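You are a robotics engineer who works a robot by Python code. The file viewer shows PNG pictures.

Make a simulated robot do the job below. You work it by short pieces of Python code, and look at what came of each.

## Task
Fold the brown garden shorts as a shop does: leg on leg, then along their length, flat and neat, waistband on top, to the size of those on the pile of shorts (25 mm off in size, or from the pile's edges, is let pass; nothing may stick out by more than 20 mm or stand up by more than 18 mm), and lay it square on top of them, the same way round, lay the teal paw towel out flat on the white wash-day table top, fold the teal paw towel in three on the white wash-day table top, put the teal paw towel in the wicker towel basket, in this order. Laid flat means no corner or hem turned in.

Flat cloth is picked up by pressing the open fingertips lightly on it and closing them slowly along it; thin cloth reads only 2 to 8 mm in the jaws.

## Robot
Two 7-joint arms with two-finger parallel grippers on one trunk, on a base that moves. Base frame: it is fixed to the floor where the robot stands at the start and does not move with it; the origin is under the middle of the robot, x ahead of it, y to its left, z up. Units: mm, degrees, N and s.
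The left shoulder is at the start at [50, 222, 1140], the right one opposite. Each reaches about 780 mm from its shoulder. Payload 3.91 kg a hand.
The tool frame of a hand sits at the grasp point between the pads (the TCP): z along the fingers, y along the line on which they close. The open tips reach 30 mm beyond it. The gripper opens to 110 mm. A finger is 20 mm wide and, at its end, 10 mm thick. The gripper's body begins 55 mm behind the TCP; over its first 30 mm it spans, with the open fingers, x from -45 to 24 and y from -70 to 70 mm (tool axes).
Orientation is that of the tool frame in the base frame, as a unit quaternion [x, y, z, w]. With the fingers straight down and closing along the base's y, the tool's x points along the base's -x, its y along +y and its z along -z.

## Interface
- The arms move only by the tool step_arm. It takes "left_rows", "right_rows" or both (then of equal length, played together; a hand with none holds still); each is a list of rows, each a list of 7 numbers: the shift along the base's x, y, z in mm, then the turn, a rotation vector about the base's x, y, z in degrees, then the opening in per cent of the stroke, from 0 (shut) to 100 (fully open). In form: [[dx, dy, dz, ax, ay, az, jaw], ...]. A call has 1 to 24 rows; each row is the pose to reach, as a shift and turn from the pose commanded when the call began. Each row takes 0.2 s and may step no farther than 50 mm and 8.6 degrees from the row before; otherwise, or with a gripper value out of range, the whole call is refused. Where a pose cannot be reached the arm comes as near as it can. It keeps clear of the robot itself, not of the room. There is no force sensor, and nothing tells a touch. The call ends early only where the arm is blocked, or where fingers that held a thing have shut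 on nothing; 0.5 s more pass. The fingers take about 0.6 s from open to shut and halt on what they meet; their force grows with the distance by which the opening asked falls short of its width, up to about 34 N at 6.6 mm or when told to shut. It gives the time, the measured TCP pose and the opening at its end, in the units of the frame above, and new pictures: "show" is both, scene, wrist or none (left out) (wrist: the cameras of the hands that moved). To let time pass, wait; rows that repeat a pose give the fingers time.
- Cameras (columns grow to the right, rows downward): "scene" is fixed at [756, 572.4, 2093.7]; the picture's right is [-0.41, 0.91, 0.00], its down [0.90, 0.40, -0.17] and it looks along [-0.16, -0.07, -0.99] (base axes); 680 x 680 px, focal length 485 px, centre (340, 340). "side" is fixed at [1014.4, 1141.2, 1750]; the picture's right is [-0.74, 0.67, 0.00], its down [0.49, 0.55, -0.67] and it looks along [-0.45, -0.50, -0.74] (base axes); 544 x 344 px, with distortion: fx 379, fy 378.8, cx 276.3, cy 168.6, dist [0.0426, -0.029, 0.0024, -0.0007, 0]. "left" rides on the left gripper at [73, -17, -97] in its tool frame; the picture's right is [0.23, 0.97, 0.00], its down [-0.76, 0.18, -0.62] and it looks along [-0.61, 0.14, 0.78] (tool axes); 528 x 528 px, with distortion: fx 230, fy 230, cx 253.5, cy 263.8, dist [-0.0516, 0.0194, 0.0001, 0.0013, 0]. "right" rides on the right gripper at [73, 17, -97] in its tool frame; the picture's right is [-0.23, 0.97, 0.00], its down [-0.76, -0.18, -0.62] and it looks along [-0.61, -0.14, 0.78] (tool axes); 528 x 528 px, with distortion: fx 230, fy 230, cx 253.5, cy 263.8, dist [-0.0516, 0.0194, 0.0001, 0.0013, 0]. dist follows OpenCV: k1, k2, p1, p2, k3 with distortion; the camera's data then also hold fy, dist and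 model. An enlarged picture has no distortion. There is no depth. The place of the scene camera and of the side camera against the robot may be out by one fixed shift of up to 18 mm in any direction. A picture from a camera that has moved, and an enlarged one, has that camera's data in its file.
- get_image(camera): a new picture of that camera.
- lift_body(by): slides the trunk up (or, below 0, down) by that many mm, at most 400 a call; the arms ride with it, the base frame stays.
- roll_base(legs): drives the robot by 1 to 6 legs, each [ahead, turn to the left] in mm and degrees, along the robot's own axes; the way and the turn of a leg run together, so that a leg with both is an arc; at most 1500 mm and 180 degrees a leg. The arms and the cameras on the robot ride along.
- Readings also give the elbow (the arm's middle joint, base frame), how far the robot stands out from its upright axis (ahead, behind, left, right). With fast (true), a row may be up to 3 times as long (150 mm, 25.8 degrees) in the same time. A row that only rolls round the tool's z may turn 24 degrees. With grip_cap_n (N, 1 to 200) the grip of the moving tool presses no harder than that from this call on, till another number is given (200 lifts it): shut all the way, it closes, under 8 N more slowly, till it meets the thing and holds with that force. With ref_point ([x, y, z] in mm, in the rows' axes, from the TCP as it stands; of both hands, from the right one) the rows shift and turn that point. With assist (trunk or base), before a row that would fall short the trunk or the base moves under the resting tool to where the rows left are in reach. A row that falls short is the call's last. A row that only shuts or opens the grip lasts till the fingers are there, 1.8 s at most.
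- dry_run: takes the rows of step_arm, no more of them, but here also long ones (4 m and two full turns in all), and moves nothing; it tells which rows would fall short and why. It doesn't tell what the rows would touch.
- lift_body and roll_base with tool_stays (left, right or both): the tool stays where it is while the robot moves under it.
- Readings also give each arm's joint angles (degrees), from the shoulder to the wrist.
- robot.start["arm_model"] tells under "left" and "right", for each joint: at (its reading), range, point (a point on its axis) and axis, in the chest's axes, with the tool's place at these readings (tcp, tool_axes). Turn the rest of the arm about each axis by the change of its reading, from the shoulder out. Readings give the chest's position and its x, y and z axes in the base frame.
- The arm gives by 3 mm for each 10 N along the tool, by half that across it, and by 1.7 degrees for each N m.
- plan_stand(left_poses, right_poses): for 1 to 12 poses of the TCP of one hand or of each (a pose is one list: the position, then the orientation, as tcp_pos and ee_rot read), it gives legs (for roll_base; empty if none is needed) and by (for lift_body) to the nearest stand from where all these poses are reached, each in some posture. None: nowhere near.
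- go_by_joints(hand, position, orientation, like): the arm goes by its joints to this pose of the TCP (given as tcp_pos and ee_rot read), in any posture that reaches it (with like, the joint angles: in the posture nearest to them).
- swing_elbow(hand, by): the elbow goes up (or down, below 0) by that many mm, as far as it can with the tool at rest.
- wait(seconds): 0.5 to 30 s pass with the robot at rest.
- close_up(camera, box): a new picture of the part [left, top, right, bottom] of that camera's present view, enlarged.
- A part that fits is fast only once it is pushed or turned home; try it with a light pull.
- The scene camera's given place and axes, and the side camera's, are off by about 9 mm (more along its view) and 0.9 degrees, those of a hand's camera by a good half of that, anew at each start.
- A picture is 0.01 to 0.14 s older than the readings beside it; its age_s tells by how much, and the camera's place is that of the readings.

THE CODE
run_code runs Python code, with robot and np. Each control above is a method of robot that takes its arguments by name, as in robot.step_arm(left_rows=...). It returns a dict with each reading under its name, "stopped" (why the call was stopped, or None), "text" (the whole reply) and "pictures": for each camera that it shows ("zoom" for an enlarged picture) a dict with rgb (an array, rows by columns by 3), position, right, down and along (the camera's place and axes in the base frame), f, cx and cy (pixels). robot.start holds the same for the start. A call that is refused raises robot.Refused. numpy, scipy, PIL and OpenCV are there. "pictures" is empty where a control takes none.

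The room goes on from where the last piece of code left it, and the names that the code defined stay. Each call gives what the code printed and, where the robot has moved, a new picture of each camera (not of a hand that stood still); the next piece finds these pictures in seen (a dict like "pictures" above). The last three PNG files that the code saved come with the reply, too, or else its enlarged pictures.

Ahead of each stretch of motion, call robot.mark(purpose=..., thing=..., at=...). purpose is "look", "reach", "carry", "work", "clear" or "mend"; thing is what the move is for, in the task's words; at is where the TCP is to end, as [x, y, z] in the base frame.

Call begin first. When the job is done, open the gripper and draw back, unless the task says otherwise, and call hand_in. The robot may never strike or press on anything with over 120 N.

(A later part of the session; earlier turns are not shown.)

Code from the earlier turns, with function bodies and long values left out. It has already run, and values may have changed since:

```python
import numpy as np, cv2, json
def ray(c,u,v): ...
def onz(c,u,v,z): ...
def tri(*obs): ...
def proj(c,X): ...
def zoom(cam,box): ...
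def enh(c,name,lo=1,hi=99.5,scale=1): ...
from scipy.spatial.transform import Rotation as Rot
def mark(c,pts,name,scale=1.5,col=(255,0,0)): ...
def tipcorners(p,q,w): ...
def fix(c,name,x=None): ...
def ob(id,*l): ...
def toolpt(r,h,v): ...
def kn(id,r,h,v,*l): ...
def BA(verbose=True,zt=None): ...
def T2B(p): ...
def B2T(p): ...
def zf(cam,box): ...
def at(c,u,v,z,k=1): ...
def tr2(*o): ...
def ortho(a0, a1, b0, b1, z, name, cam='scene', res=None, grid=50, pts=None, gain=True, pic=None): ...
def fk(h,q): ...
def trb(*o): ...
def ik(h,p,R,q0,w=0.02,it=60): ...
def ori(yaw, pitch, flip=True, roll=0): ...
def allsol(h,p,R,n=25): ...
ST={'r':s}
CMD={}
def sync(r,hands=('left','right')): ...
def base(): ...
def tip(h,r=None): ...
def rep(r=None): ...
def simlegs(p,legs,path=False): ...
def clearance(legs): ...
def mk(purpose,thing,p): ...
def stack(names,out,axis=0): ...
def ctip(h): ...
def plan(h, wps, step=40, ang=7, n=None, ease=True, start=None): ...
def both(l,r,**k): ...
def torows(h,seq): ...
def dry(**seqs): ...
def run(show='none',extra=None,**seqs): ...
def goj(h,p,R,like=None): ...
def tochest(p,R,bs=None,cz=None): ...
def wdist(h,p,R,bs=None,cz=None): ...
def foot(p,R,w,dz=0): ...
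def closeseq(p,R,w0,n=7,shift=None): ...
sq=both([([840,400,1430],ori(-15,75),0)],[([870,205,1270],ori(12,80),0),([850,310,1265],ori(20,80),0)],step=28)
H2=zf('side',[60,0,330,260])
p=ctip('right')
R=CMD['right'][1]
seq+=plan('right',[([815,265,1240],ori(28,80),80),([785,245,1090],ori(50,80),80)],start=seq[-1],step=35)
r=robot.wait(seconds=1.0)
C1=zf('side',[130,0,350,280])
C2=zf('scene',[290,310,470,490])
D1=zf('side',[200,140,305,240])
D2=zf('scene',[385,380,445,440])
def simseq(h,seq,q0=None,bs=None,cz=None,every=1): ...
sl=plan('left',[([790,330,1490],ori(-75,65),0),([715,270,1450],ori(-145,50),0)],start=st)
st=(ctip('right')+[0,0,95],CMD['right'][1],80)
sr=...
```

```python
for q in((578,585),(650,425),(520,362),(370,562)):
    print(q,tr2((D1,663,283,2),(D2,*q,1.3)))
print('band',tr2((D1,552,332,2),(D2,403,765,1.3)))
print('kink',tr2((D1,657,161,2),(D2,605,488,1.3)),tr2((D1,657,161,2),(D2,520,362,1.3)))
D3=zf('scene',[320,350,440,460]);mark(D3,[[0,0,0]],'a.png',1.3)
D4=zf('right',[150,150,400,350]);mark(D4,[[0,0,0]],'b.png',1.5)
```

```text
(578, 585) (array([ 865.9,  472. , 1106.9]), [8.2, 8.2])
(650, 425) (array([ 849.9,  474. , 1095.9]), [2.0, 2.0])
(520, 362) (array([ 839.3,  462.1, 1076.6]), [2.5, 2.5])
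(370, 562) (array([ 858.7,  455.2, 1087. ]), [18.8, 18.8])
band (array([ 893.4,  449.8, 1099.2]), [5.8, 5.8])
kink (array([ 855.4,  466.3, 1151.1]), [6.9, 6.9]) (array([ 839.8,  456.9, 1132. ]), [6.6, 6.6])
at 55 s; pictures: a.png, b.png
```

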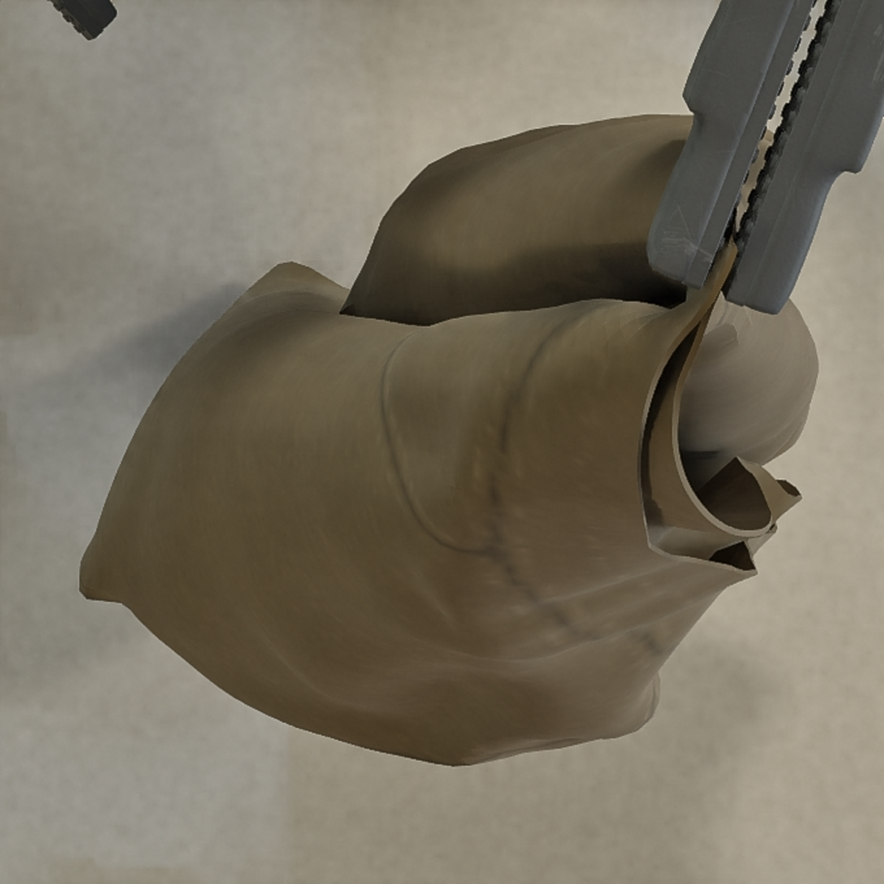

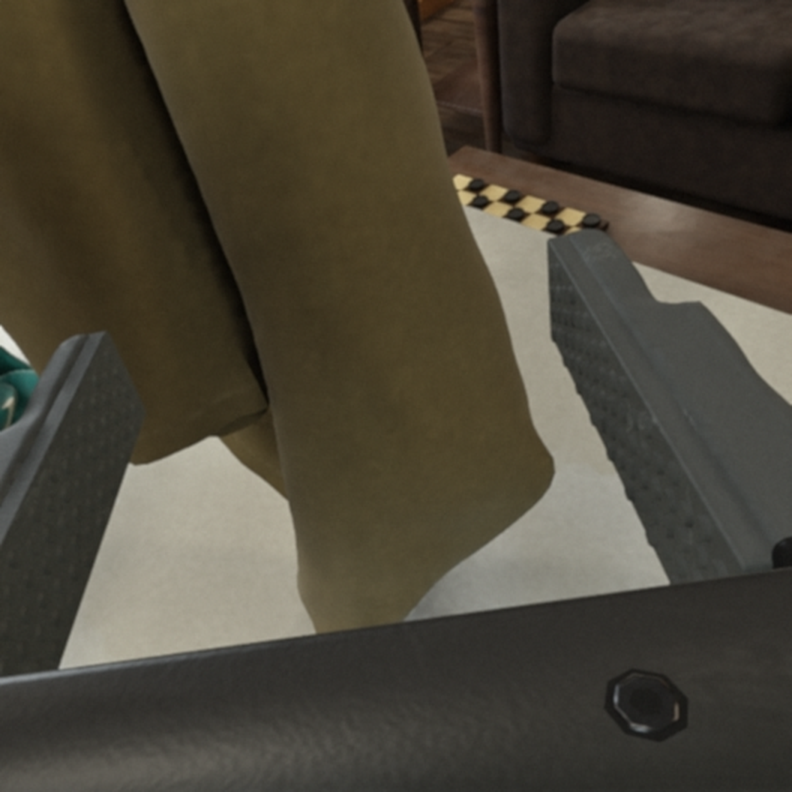

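```python
sl=plan('left',[([905,405,1450],ori(45,75),0)],step=25,ang=5.5)
print(simseq('left',sl,every=3))
sr=plan('right',[([745,330,1110],ori(40,84),60),([772,415,1115],ori(28,86),50)],step=25,n=len(sl))
print(simseq('right',sr+plan('right',[([872,468,1115],None,50)],start=sr[-1]),every=3))
dry(left=sl,right=sr)
```

```text
[[ 117.   39.  -44.  102. -116.   98.   42.    0.  258.  398.  121.]
 [ 121.   33.  -52.   98. -126.  105.   49.    0.  264.  372.  145.]
 [ 125.   26.  -60.   91. -136.  112.   54.    0.  269.  338.  167.]
 [ 135.   20.  -78.   79. -133.  112.   63.    0.  250.  306.  205.]
 [ 140.   10.  -92.   63. -129.  112.   68.    0.  240.  254.  227.]
 [ 141.    8.  -94.   60. -129.  112.   68.    0.  240.  244.  229.]]
[[  66.   45.  -68.  141. -158.   47.   58.    1.  256. -420.  -86.]
 [  41.   17.  -47.  141. -161.   71.   32.   15.  249. -294. -211.]
 [ 140.    2. -118.  140. -161.   72.  140.   18.  247. -215.  224.]
 [ 137.   -7. -116.  132. -159.   78.  141.    0.  255. -167.  210.]
 [ 136.  -16. -113.  120. -152.   80.  137.    0.  253. -123.  195.]
 [ 133.  -18. -116.  109. -153.   73.  135.    0.  260. -112.  181.]
 [ 124.  -20. -118.   91. -156.   63.  128.    0.  282. -104.  146.]
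 [ 124.  -20. -118.   91. -156.   63.  128.    0.  282. -104.  146.]]
dry: right hand would fall short: row 4, 5, 6, 7, 8, 9, 10, 11, 12, 13, 14 (row 4: joint 4, 5 at its end (1 is at the shoulder); short by 5.0 mm and 1.0 degrees; another posture of the arm reaches the last pose; with assist the robot looks for a place from which the rows are in reach)
at 55 s; pictures: scene, side
```

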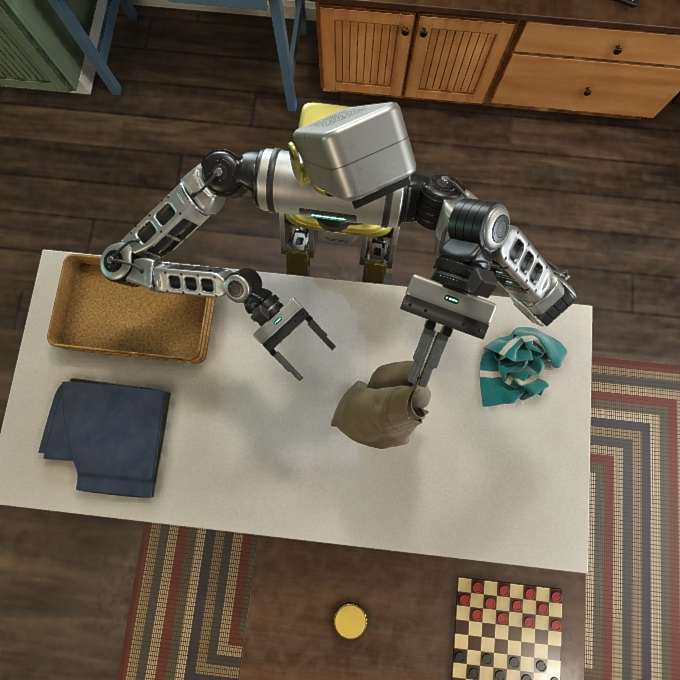

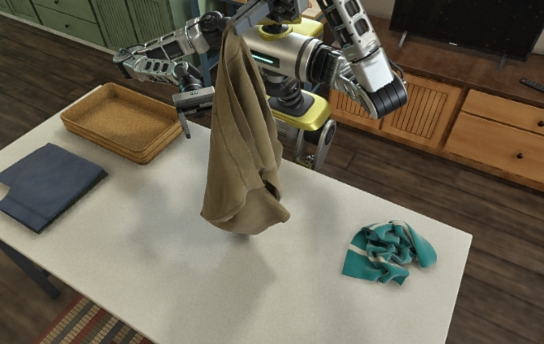

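```python
for (lt,ly,lp,ry,rp) in [([905,470,1450],55,80,45,65),([880,540,1450],65,80,55,65),([860,600,1450],75,80,65,70),([930,450,1450],45,80,35,60)]:
    sl=plan('left',[(lt,ori(ly,lp),0)],step=25,ang=5.5)
    tw=ly+15;c=np.array([lt[0],lt[1],1116])+Rot.from_euler('z',tw,degrees=True).apply([10,74,0])
    R=ori(ry,rp);z=R.apply([0,0,1])
    sr=plan('right',[(c+[0,0,12]-70*z,R,50),(c+[0,0,12]+20*z,R,50)],step=25,n=len(sl))
    print(lt,ly,c.round(),'facing',135+tw);print(simseq('left',sl,every=3)[-1]);print(simseq('right',sr,every=4))
    dry(left=sl,right=sr)
```

```text
[905, 470, 1450] 55 [ 839.  505. 1116.] facing 205
[ 143.   13. -105.   64. -130.  112.   71.    0.  232.  272.  231.]
[[  68.   44.  -69.  140. -155.   48.   57.    0.  264. -415.  -78.]
 [  82.   19.  -69.  128. -147.   67.   61.    0.  335. -304.  -31.]
 [  90.    2.  -70.  111. -142.   73.   62.    0.  348. -213.    5.]
 [  92.  -10.  -72.   94. -141.   70.   59.    0.  339. -151.   15.]
 [  89.  -15.  -75.   81. -143.   61.   55.    0.  333. -129.    1.]]
dry: every row is in reach
[880, 540, 1450] 65 [ 809.  563. 1116.] facing 215
[ 150.   18. -119.   67. -122.  112.   75.    0.  203.  296.  245.]
[[  68.   44.  -69.  140. -155.   47.   57.    0.  263. -416.  -78.]
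 [  81.   21.  -70.  129. -146.   62.   59.    0.  332. -314.  -36.]
 [  88.    4.  -71.  114. -141.   66.   58.    0.  348. -225.   -2.]
 [  93.  -10.  -71.   96. -136.   65.   54.    0.  339. -151.   19.]
 [  94.  -20.  -79.   75. -134.   52.   51.    0.  322. -102.   25.]
 [ 104.  -20.  -89.   72. -127.   42.   59.    2.  315. -102.   66.]]
dry: every row is in reach
[860, 600, 1450] 75 [ 786.  610. 1116.] facing 225
[ 154.   20. -130.   66. -119.  112.   76.    0.  188.  308.  250.]
[[  68.   45.  -69.  140. -155.   46.   57.    0.  261. -418.  -79.]
 [  78.   24.  -70.  132. -149.   58.   58.    0.  324. -328.  -51.]
 [  84.    8.  -72.  118. -145.   59.   57.    0.  346. -245.  -24.]
 [  88.   -6.  -73.  101. -140.   55.   52.    0.  344. -173.   -4.]
 [  90.  -19.  -75.   81. -136.   48.   45.    0.  325. -107.    5.]
 [ 100.  -20.  -90.   72. -130.   29.   55.   25.  319. -102.   48.]]
dry: right hand would fall short: row 19, 20 (row 19: joint 2 at its end (1 is at the shoulder); short by 4.0 mm and 0.0 degrees; no clear posture reaches the last pose from here; it does with the tool turned by [11.0, 2.0, 10.0] degrees about the base axes; with assist the robot looks for a place from which the rows are in reach)
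[930, 450, 1450] 45 [ 871.  496. 1116.] facing 195
[ 130.   15.  -81.   66. -150.  112.   60.    0.  272.  281.  190.]
[[  69.   43.  -68.  139. -155.   49.   58.    0.  269. -410.  -77.]
 [  87.   12.  -69.  122. -145.   75.   64.    0.  345. -264.  -11.]
 [  95.   -9.  -69.   96. -139.   81.   63.    0.  340. -159.   30.]
 [  93.  -18.  -74.   74. -141.   70.   57.    0.  326. -111.   19.]
 [  92.  -19.  -74.   71. -141.   68.   56.    0.  325. -107.   15.]]
dry: every row is in reach
at 55 s; pictures: scene, side
```

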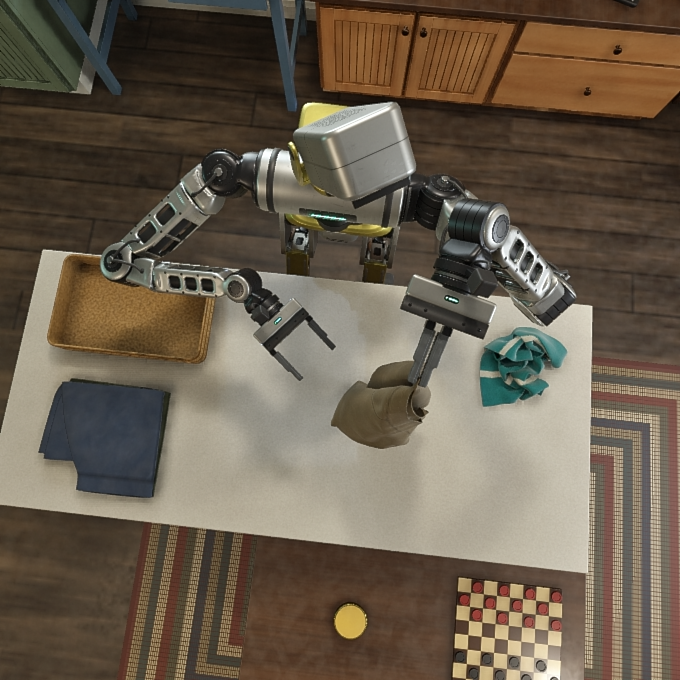

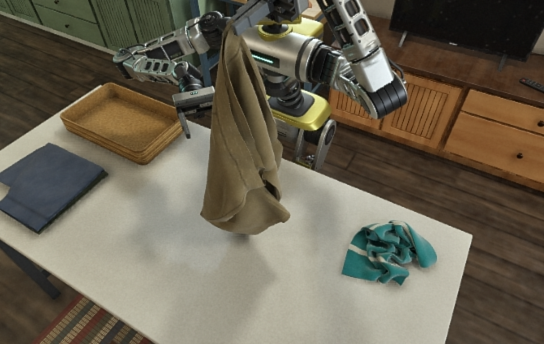

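```python
lt=[905,455,1452]
sl=plan('left',[(lt,ori(55,80),0)],step=25,ang=5)
c=np.array([839,490,1118.]);R=ori(42,67);z=R.apply([0,0,1])
sr=plan('right',[(c+[0,0,8]-115*z,R,60)],step=25,n=len(sl))
dry(left=sl,right=sr)
mk('mend','brown garden shorts',c)
r=run(left=sl,right=sr)
r=robot.wait(seconds=1.5);ST['r']=r
C1=zf('side',[150,0,370,280]);mark(C1,[T2B(c)],'a.png',2)
C2=zf('scene',[320,320,500,500]);mark(C2,[T2B(c)],'b.png',1.5)
C3=zf('right',[100,60,400,360]);mark(C3,[T2B(c)],'c.png',2)
```

```text
dry: every row is in reach
t 59.2 stopped: None base [376.2 237.3  -2.1] chest z 1139.3
  left tip [ 905.5  455.2 1452.3] cmd [ 905.  455. 1452.] w 3.0 q [ 145.   10. -110.   61. -124.  109.   73.] elb [ 608.  481. 1379.]
  right tip [ 761.   419.2 1170.8] cmd [ 760.3  419.2 1170.9] w 60.2 q [  92.   -2.  -68.  114. -141.   84.   67.] elb [ 714.   32. 1159.]
at 62 s; pictures: scene, right, left, side, a.png, b.png, c.png
```

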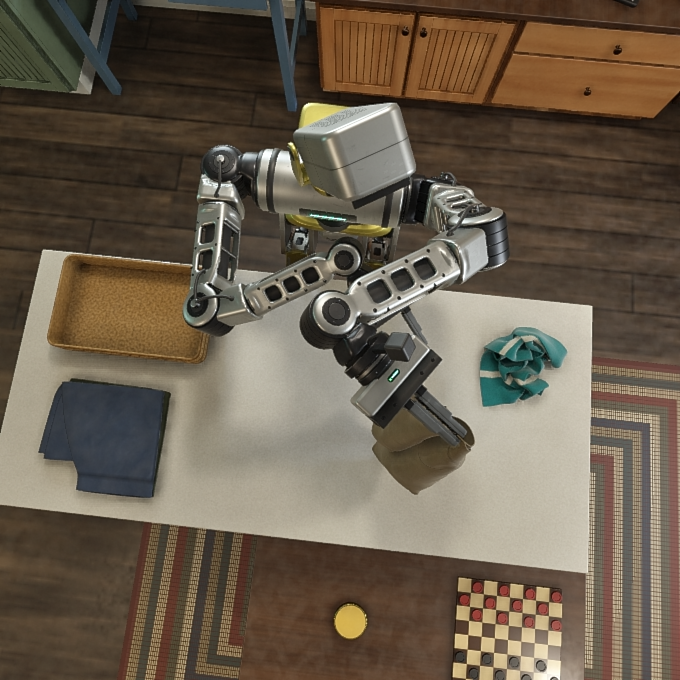

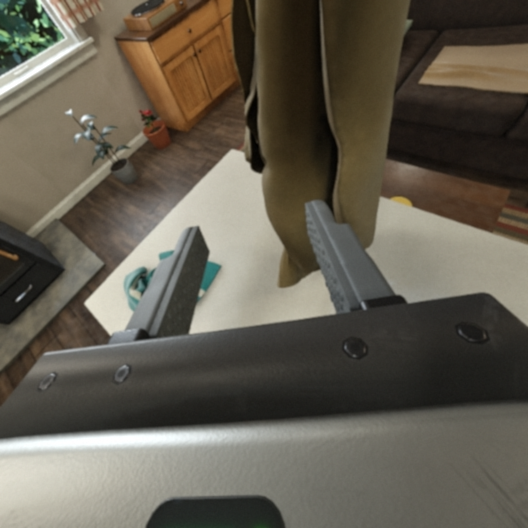

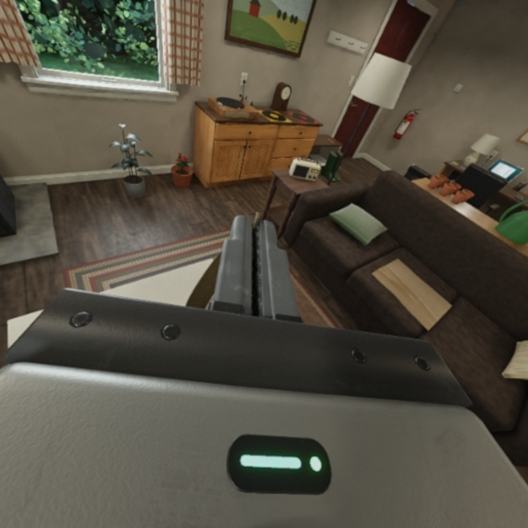

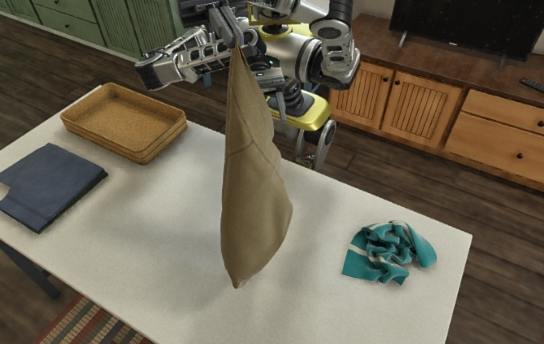

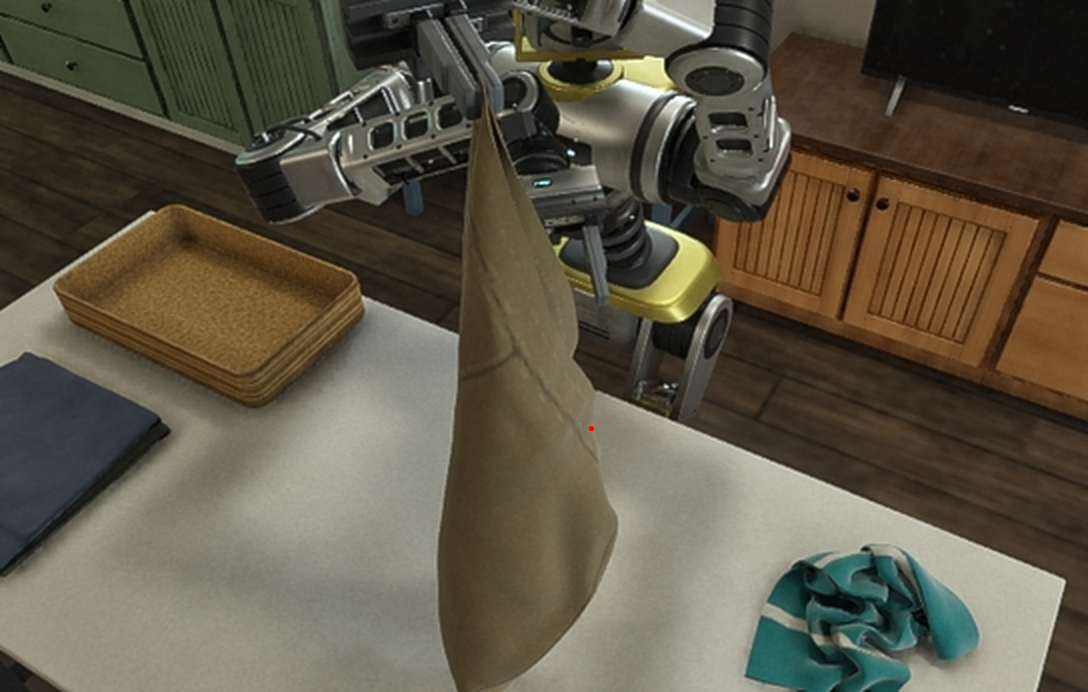

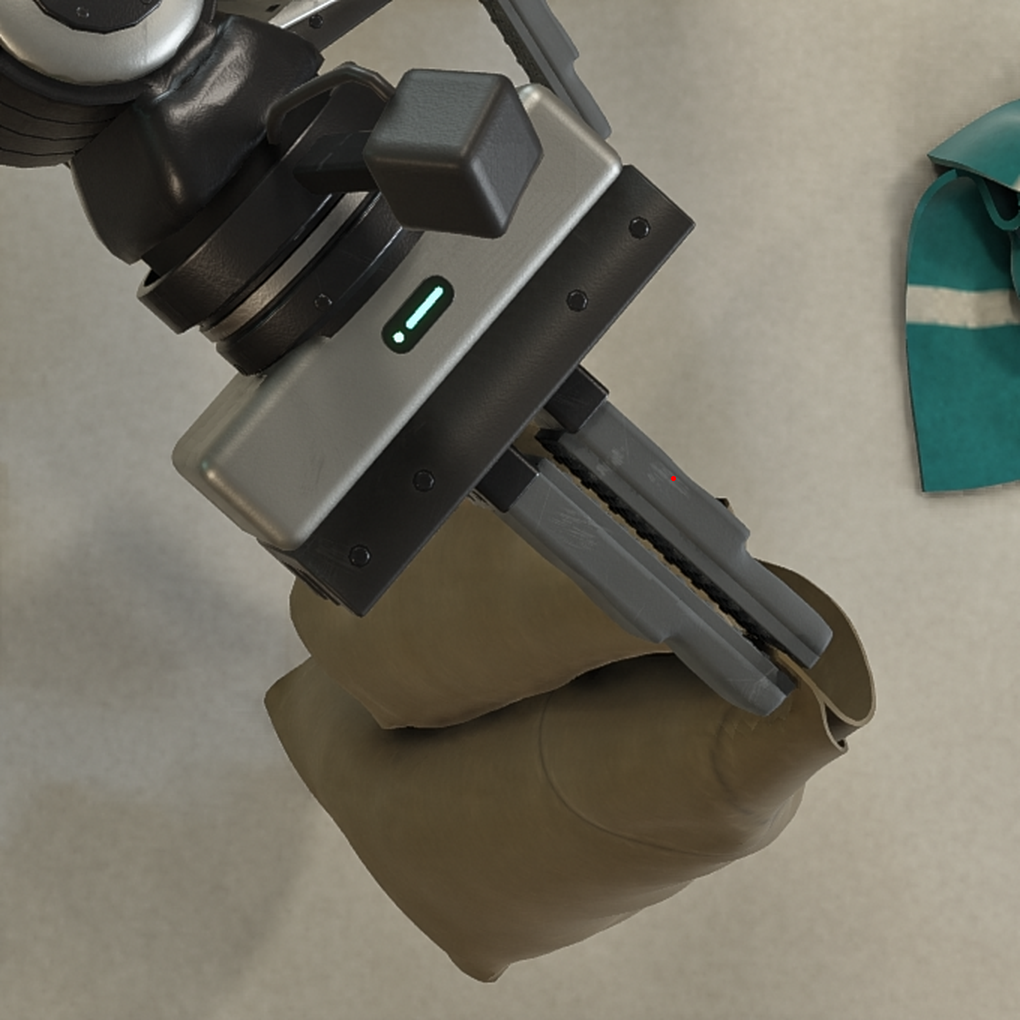

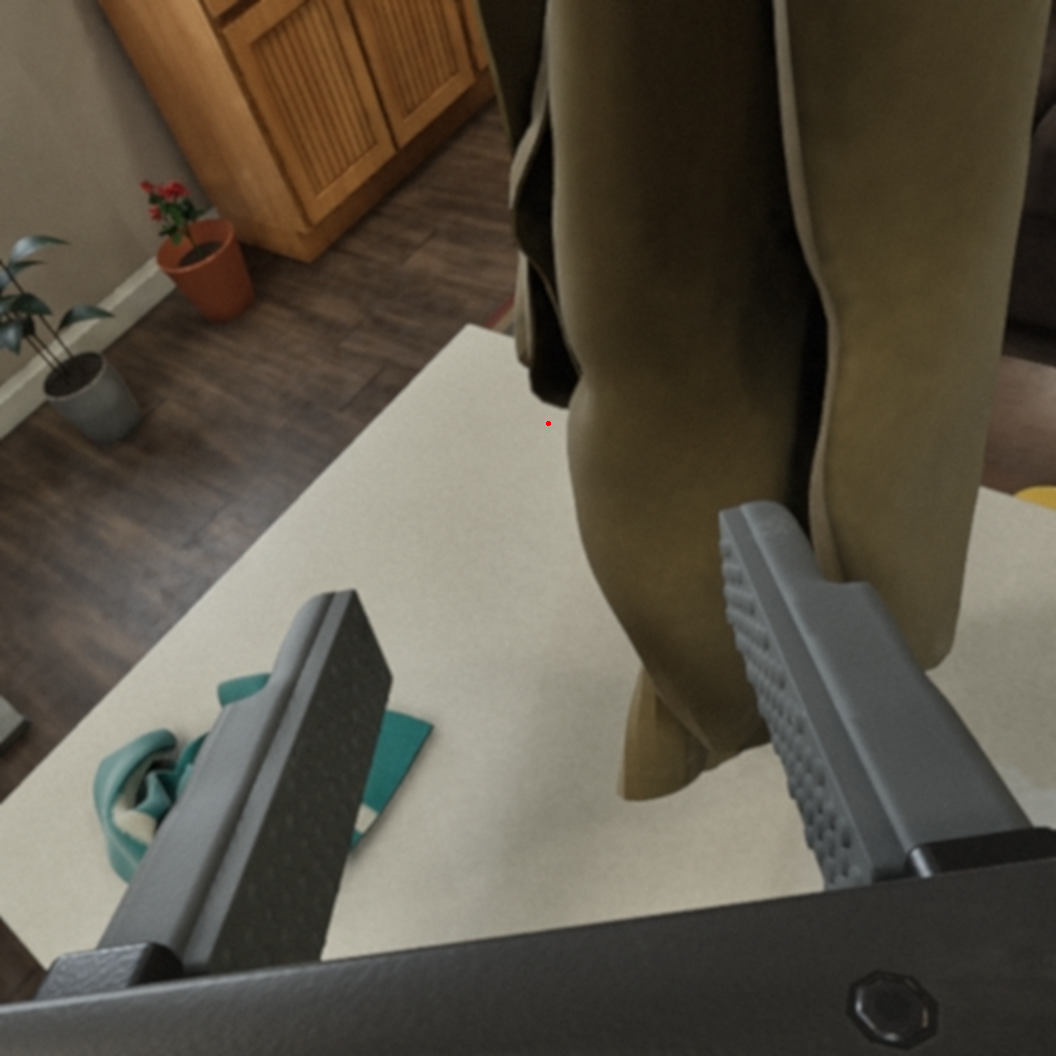

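```python
E1=zf('right',[205,70,315,200]);enh(E1,'a.png',scale=2)
E2=zf('side',[235,115,335,235]);enh(E2,'b.png',scale=2)
E3=zf('scene',[425,385,495,455]);enh(E3,'c.png',scale=1.3)
print(E1['age_s'],robot.get_image(camera='right')['text'][:200])
```

```text
0.112 taken
at 65 s; pictures: a.png, b.png, c.png
```

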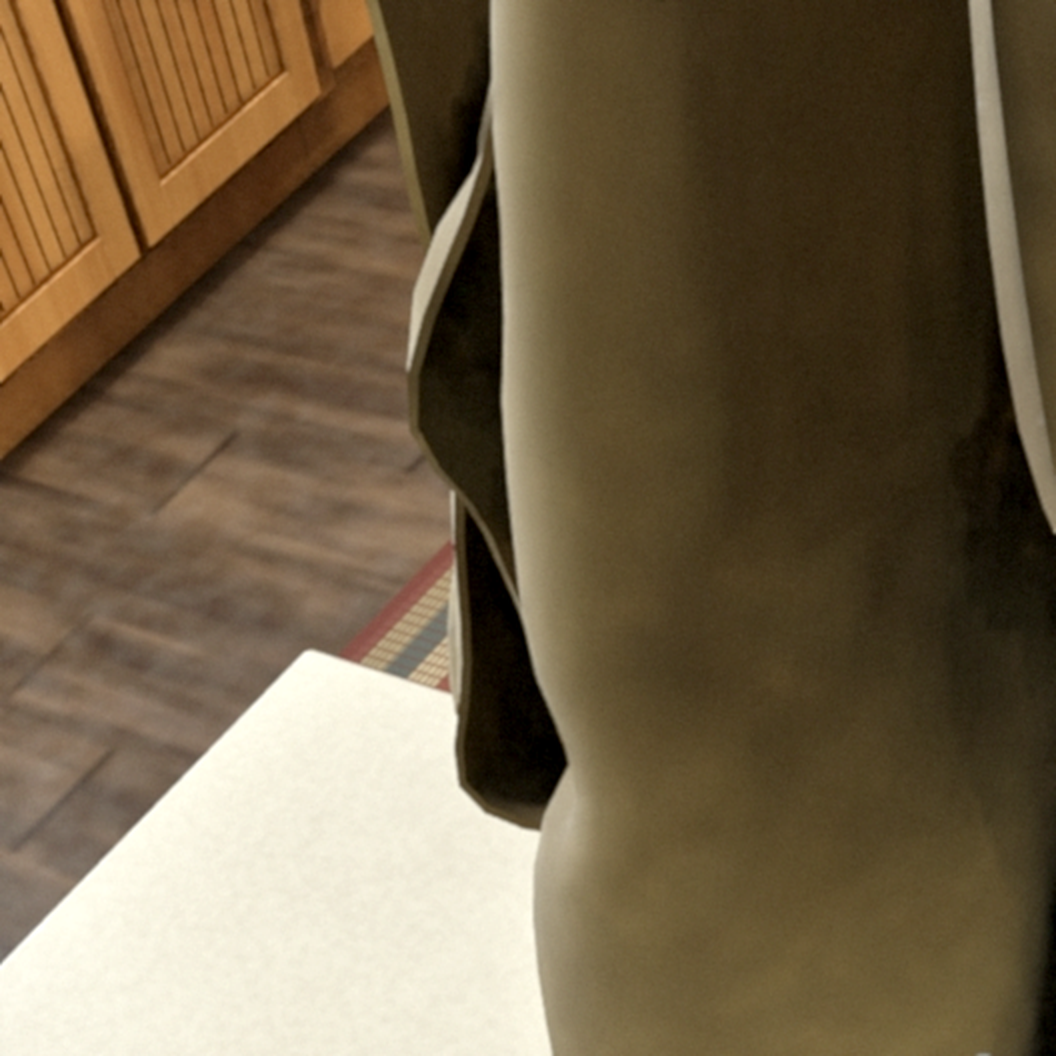

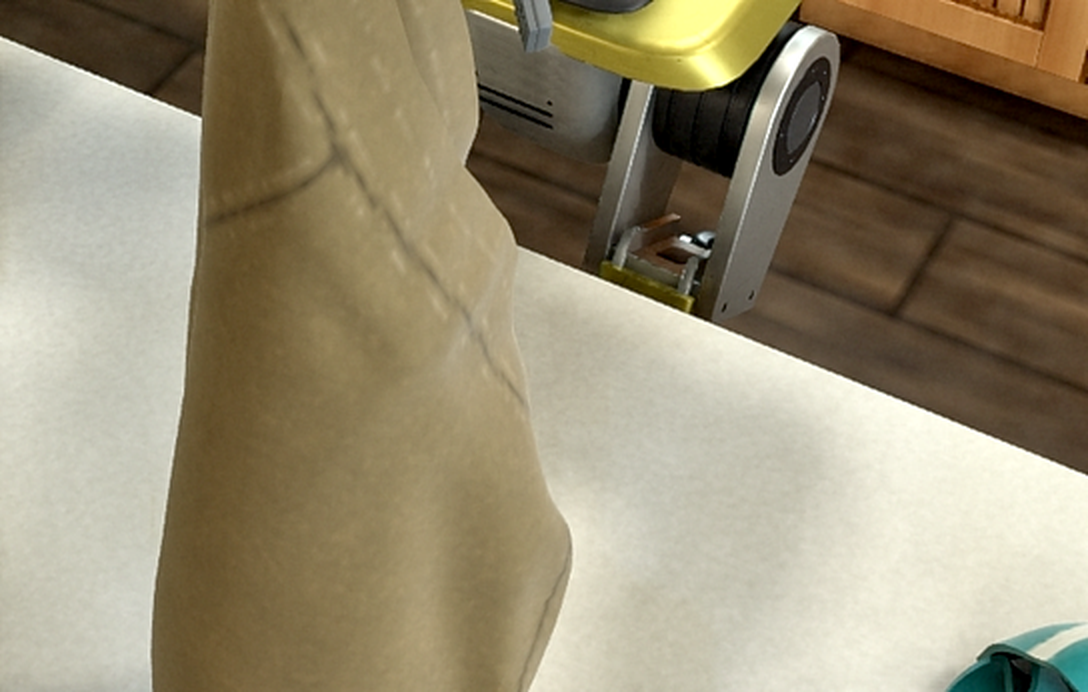

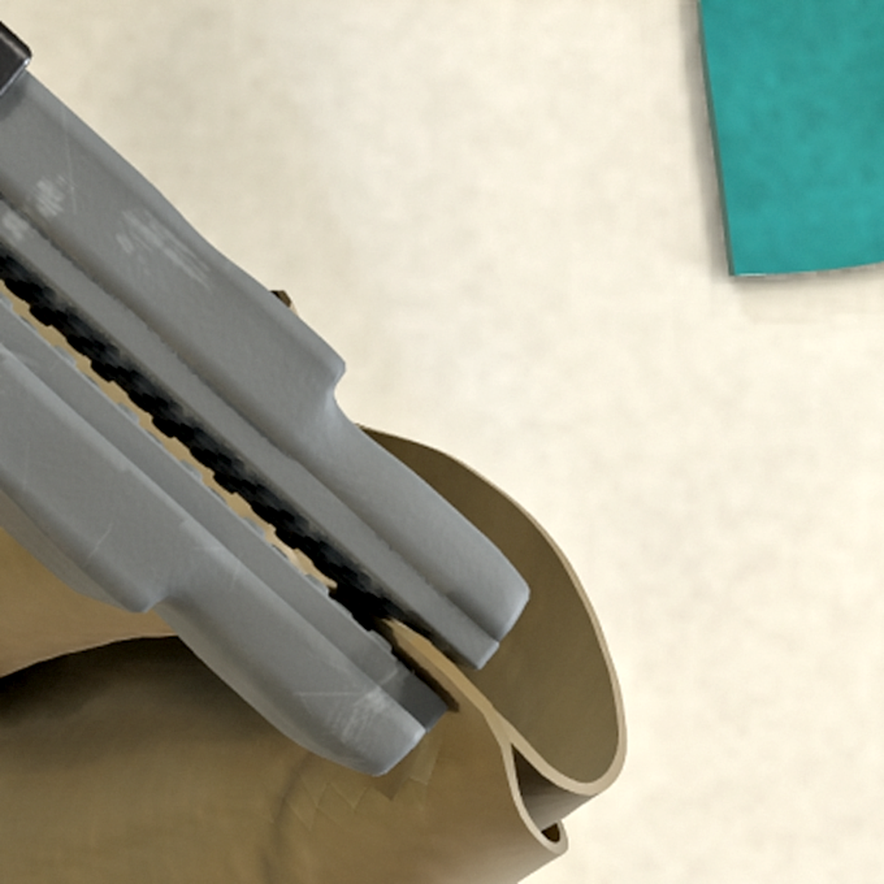

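```python
for q in((408,380),(462,780),(540,828),(455,495)):
    print(q,tr2((E1,*q,2),(E3,286,294,1.3)),'|',tr2((E1,*q,2),(E3,360,426,1.3)),'|',tr2((E1,*q,2),(E2,515,245,2)),tr2((E1,*q,2),(E2,478,130,2)))
print(B2T(E1['position']))
for q in((408,380),(462,780),(540,828),(533,900),(500,400)):
    p,d=ray(E1,q[0]/2,q[1]/2);print(q,[B2T(p+d*t).round() for t in(220,250,280,310)])
```

```text
(408, 380) (array([ 848.4,  494.9, 1175.4]), [0.8, 0.8]) | (array([ 865. ,  510.4, 1163.3]), [0.3, 0.3]) | (array([ 846.5,  494.1, 1176.6]), [1.6, 1.6]) (array([ 819. ,  464.4, 1197.5]), [0.5, 0.5])
(462, 780) (array([ 846.9,  503.9, 1122.6]), [3.2, 3.2]) | (array([ 864.5,  521.5, 1103.3]), [2.3, 2.3]) | (array([ 823.8,  479.4, 1148.4]), [3.3, 3.3]) (array([ 799.9,  451.6, 1176.1]), [1.8, 1.8])
(540, 828) (array([ 849.4,  501.1, 1114. ]), [8.4, 8.4]) | (array([ 867.4,  518.6, 1093.3]), [8.2, 8.2]) | (array([ 822.9,  474.1, 1143.9]), [7.6, 7.6]) (array([ 799.2,  447.3, 1172.7]), [5.1, 5.1])
(455, 495) (array([ 849.1,  495.7, 1162.2]), [3.1, 3.1]) | (array([ 866. ,  511.5, 1148.3]), [2.3, 2.3]) | (array([ 841.2,  488.7, 1168.4]), [3.8, 3.8]) (array([ 814.4,  459.8, 1191.2]), [2.2, 2.2])
[ 707.89520589  350.2619369  1280.67918832]
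(408, 380) [array([ 844.,  490., 1179.]), array([ 863.,  509., 1165.]), array([ 881.,  528., 1151.]), array([ 900.,  547., 1137.])]
(462, 780) [array([ 827.,  478., 1147.]), array([ 843.,  495., 1128.]), array([ 859.,  513., 1110.]), array([ 876.,  530., 1092.])]
(540, 828) [array([ 829.,  470., 1141.]), array([ 846.,  486., 1122.]), array([ 862.,  502., 1103.]), array([ 879.,  519., 1084.])]
(533, 900) [array([ 824.,  468., 1136.]), array([ 840.,  484., 1116.]), array([ 856.,  500., 1096.]), array([ 871.,  516., 1076.])]
(500, 400) [array([ 849.,  482., 1175.]), array([ 868.,  500., 1161.]), array([ 888.,  518., 1147.]), array([ 907.,  536., 1132.])]
at 65 s; pictures: none, as the robot has not moved
```

```python
def fl(f,l,z,y=45): return Rot.from_euler('z',y,degrees=True).apply([f,l,z])
R=ori(45,68)
seq=plan('right',[(fl(880,-218,1150),R,46),(fl(919,-219,1130),R,46),(fl(921,-246,1129),R,46)],step=14)
dry(right=seq)
r=run(right=seq)
r=robot.wait(seconds=0.8);ST['r']=r
F1=zf('right',[150,90,370,310]);enh(F1,'a.png',scale=2)
F2=zf('side',[235,95,335,215]);enh(F2,'b.png',scale=2)
F3=zf('scene',[405,365,495,455]);enh(F3,'c.png',scale=1.3)
```

```text
dry: every row is in reach
t 67.7 stopped: None base [376.2 237.3  -2.1] chest z 1139.3
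  left tip [ 905.6  455.  1451.6] cmd [ 905.  455. 1452.] w 3.0 q [ 145.   10. -110.   61. -124.  109.   73.] elb [ 608.  482. 1379.]
  right tip [ 825.2  477.4 1128.5] cmd [ 825.2  477.3 1129. ] w 47.5 q [  88.   -7.  -74.   96. -147.   66.   60.] elb [ 711.   57. 1132.]
at 70 s; pictures: scene, right, side, a.png, b.png, c.png
```

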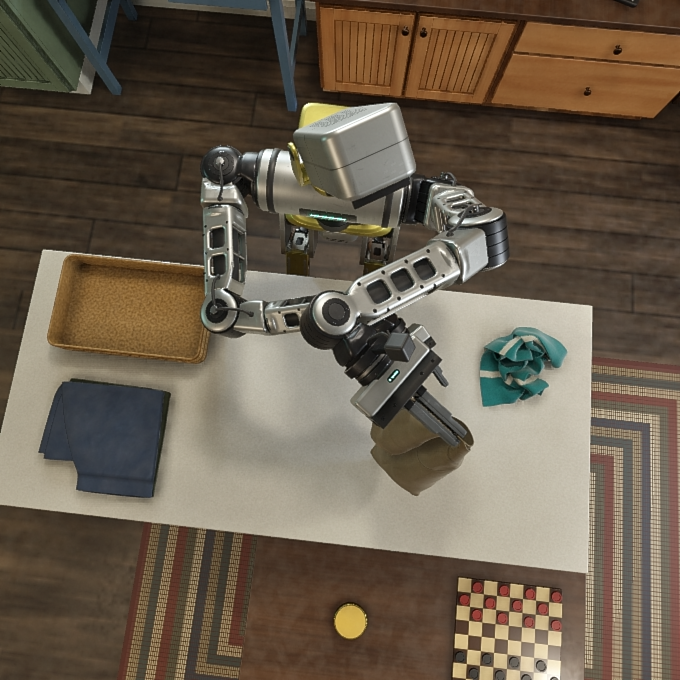

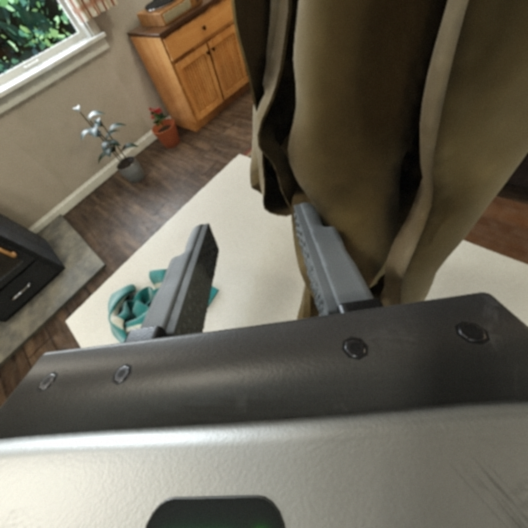

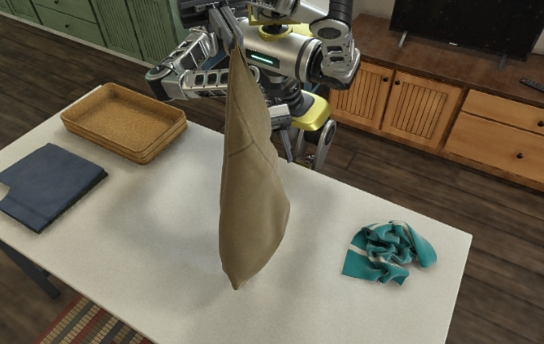

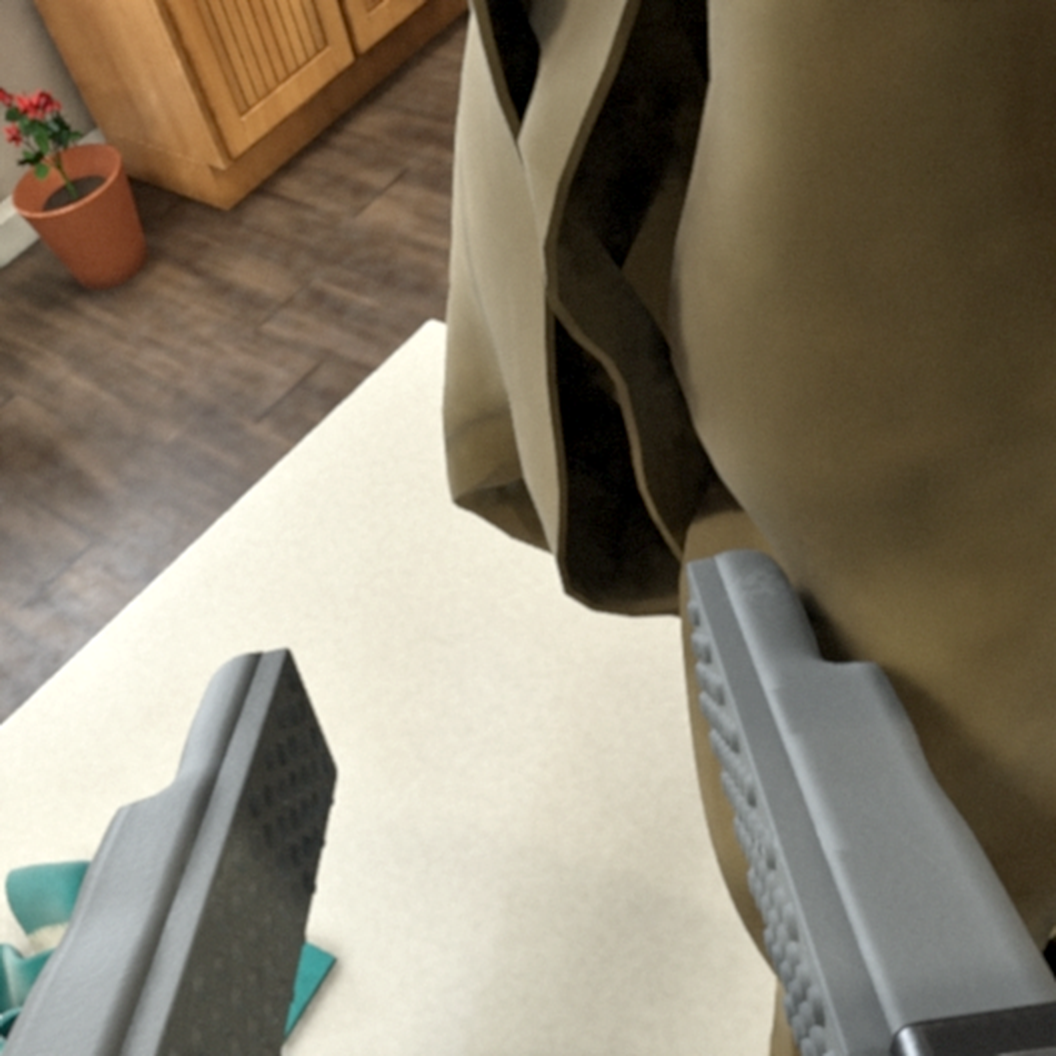

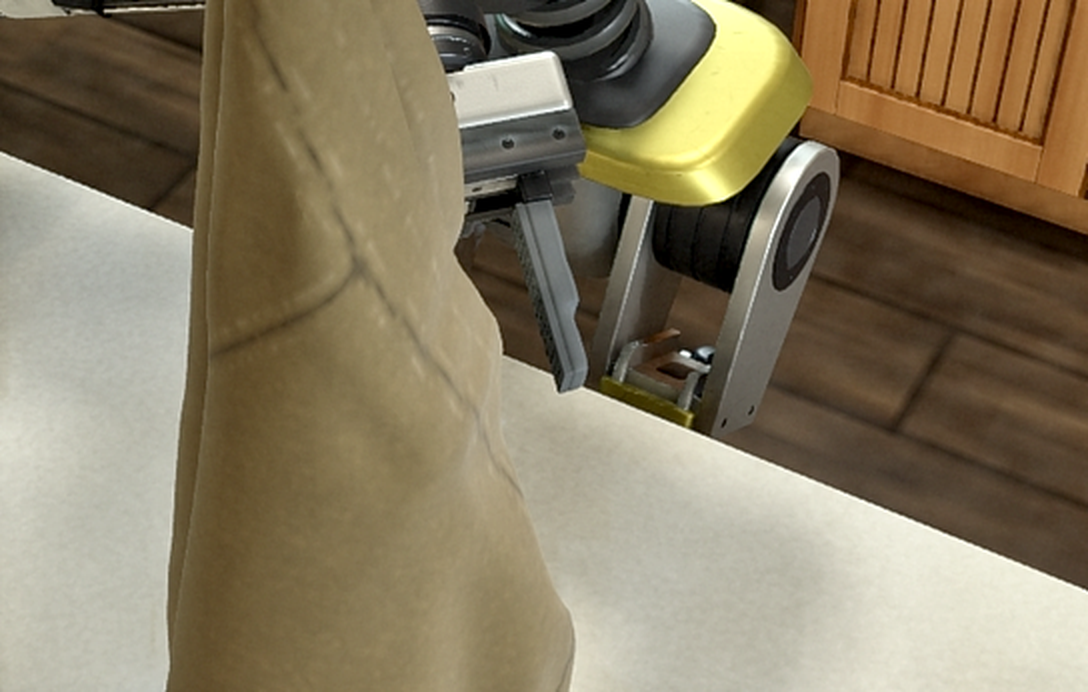

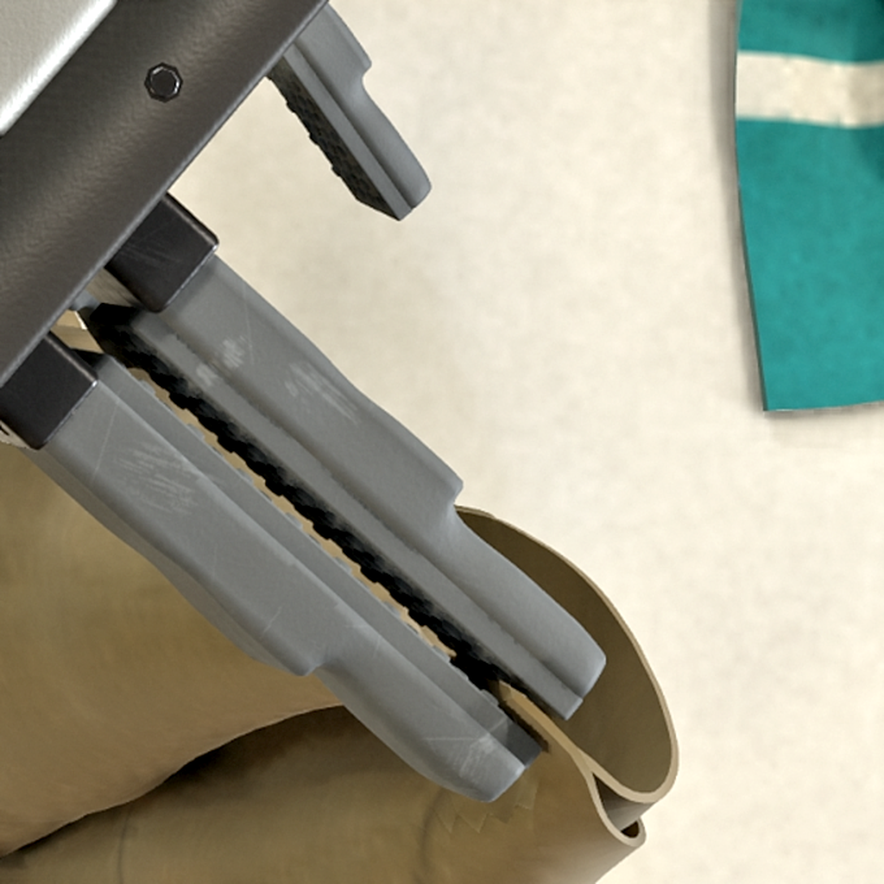

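```python
def tofl(X,y=45): return Rot.from_euler('z',-y,degrees=True).apply(B2T(X)).round()
for q in((547,250),(565,590),(690,590),(630,410),(700,430),(700,520),(455,498)):
    p,d=ray(F1,q[0]/2,q[1]/2);print(q,[tofl(p+d*t) for t in(140,155,170,185,200)])
X,e=tri((F1,547/2,250/2),(F2,498/2,325/2));print(tofl(X),e)
X,e=tri((F1,455/2,498/2),(F2,573/2,625/2));print(tofl(X),e)
print(tofl(toolpt(ST['r'],'right',[10,23,30])),tofl(toolpt(ST['r'],'right',[10,-23,30])))
for ZZ,q,q2 in((E1,(408,380),(547,250)),(E1,(462,780),(565,590))):
    X,e=tri((ZZ,q[0]/2,q[1]/2),(F1,q2[0]/2,q2[1]/2));print('moved tri',tofl(X),e)
```

```text
(547, 250) [array([ 953., -261., 1162.]), array([ 966., -261., 1155.]), array([ 978., -261., 1147.]), array([ 991., -261., 1139.]), array([1004., -261., 1131.])]
(565, 590) [array([ 928., -256., 1133.]), array([ 938., -255., 1122.]), array([ 948., -255., 1111.]), array([ 959., -254., 1100.]), array([ 969., -253., 1089.])]
(690, 590) [array([ 926., -271., 1132.]), array([ 936., -272., 1120.]), array([ 945., -273., 1109.]), array([ 955., -274., 1098.]), array([ 965., -275., 1086.])]
(630, 410) [array([ 942., -267., 1147.]), array([ 953., -268., 1138.]), array([ 965., -269., 1128.]), array([ 976., -269., 1119.]), array([ 988., -270., 1109.])]
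(700, 430) [array([ 939., -275., 1145.]), array([ 950., -277., 1135.]), array([ 961., -278., 1125.]), array([ 972., -280., 1115.]), array([ 983., -281., 1105.])]
(700, 520) [array([ 932., -274., 1137.]), array([ 942., -275., 1126.]), array([ 953., -276., 1116.]), array([ 963., -278., 1105.]), array([ 973., -279., 1094.])]
(455, 498) [array([ 937., -244., 1144.]), array([ 948., -243., 1134.]), array([ 959., -241., 1124.]), array([ 970., -239., 1114.]), array([ 982., -237., 1104.])]
[ 931. -255. 1178.] [5.9, 5.9]
[1001. -237. 1085.] [2.9, 2.9]
[ 925. -269. 1138.] [ 925. -223. 1138.]
moved tri [ 838. -257. 1234.] [4.7, 4.7]
moved tri [ 904. -252. 1161.] [4.9, 4.9]
at 70 s; pictures: none, as the robot has not moved
```

```python
seq=plan('right',[(fl(932,-256,1136),R,46),(fl(946,-258,1132),R,46),(fl(962,-256,1123),R,46)],step=9)
r=run(right=seq)
F1=zf('right',[150,130,370,350]);enh(F1,'a.png',scale=2)
F2=zf('side',[235,95,335,215]);enh(F2,'b.png',scale=2)
```

```text
t 73.0 stopped: None base [376.2 237.3  -2.1] chest z 1139.3
  left tip [ 905.6  455.  1451.5] cmd [ 905.  455. 1452.] w 3.0 q [ 145.   10. -110.   61. -124.  109.   73.] elb [ 608.  481. 1379.]
  right tip [ 861.5  499.4 1122.6] cmd [ 861.3  499.2 1123. ] w 47.5 q [  87.  -11.  -75.   84. -146.   59.   55.] elb [ 707.   76. 1131.]
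at 74 s; pictures: scene, right, side, a.png, b.png
```

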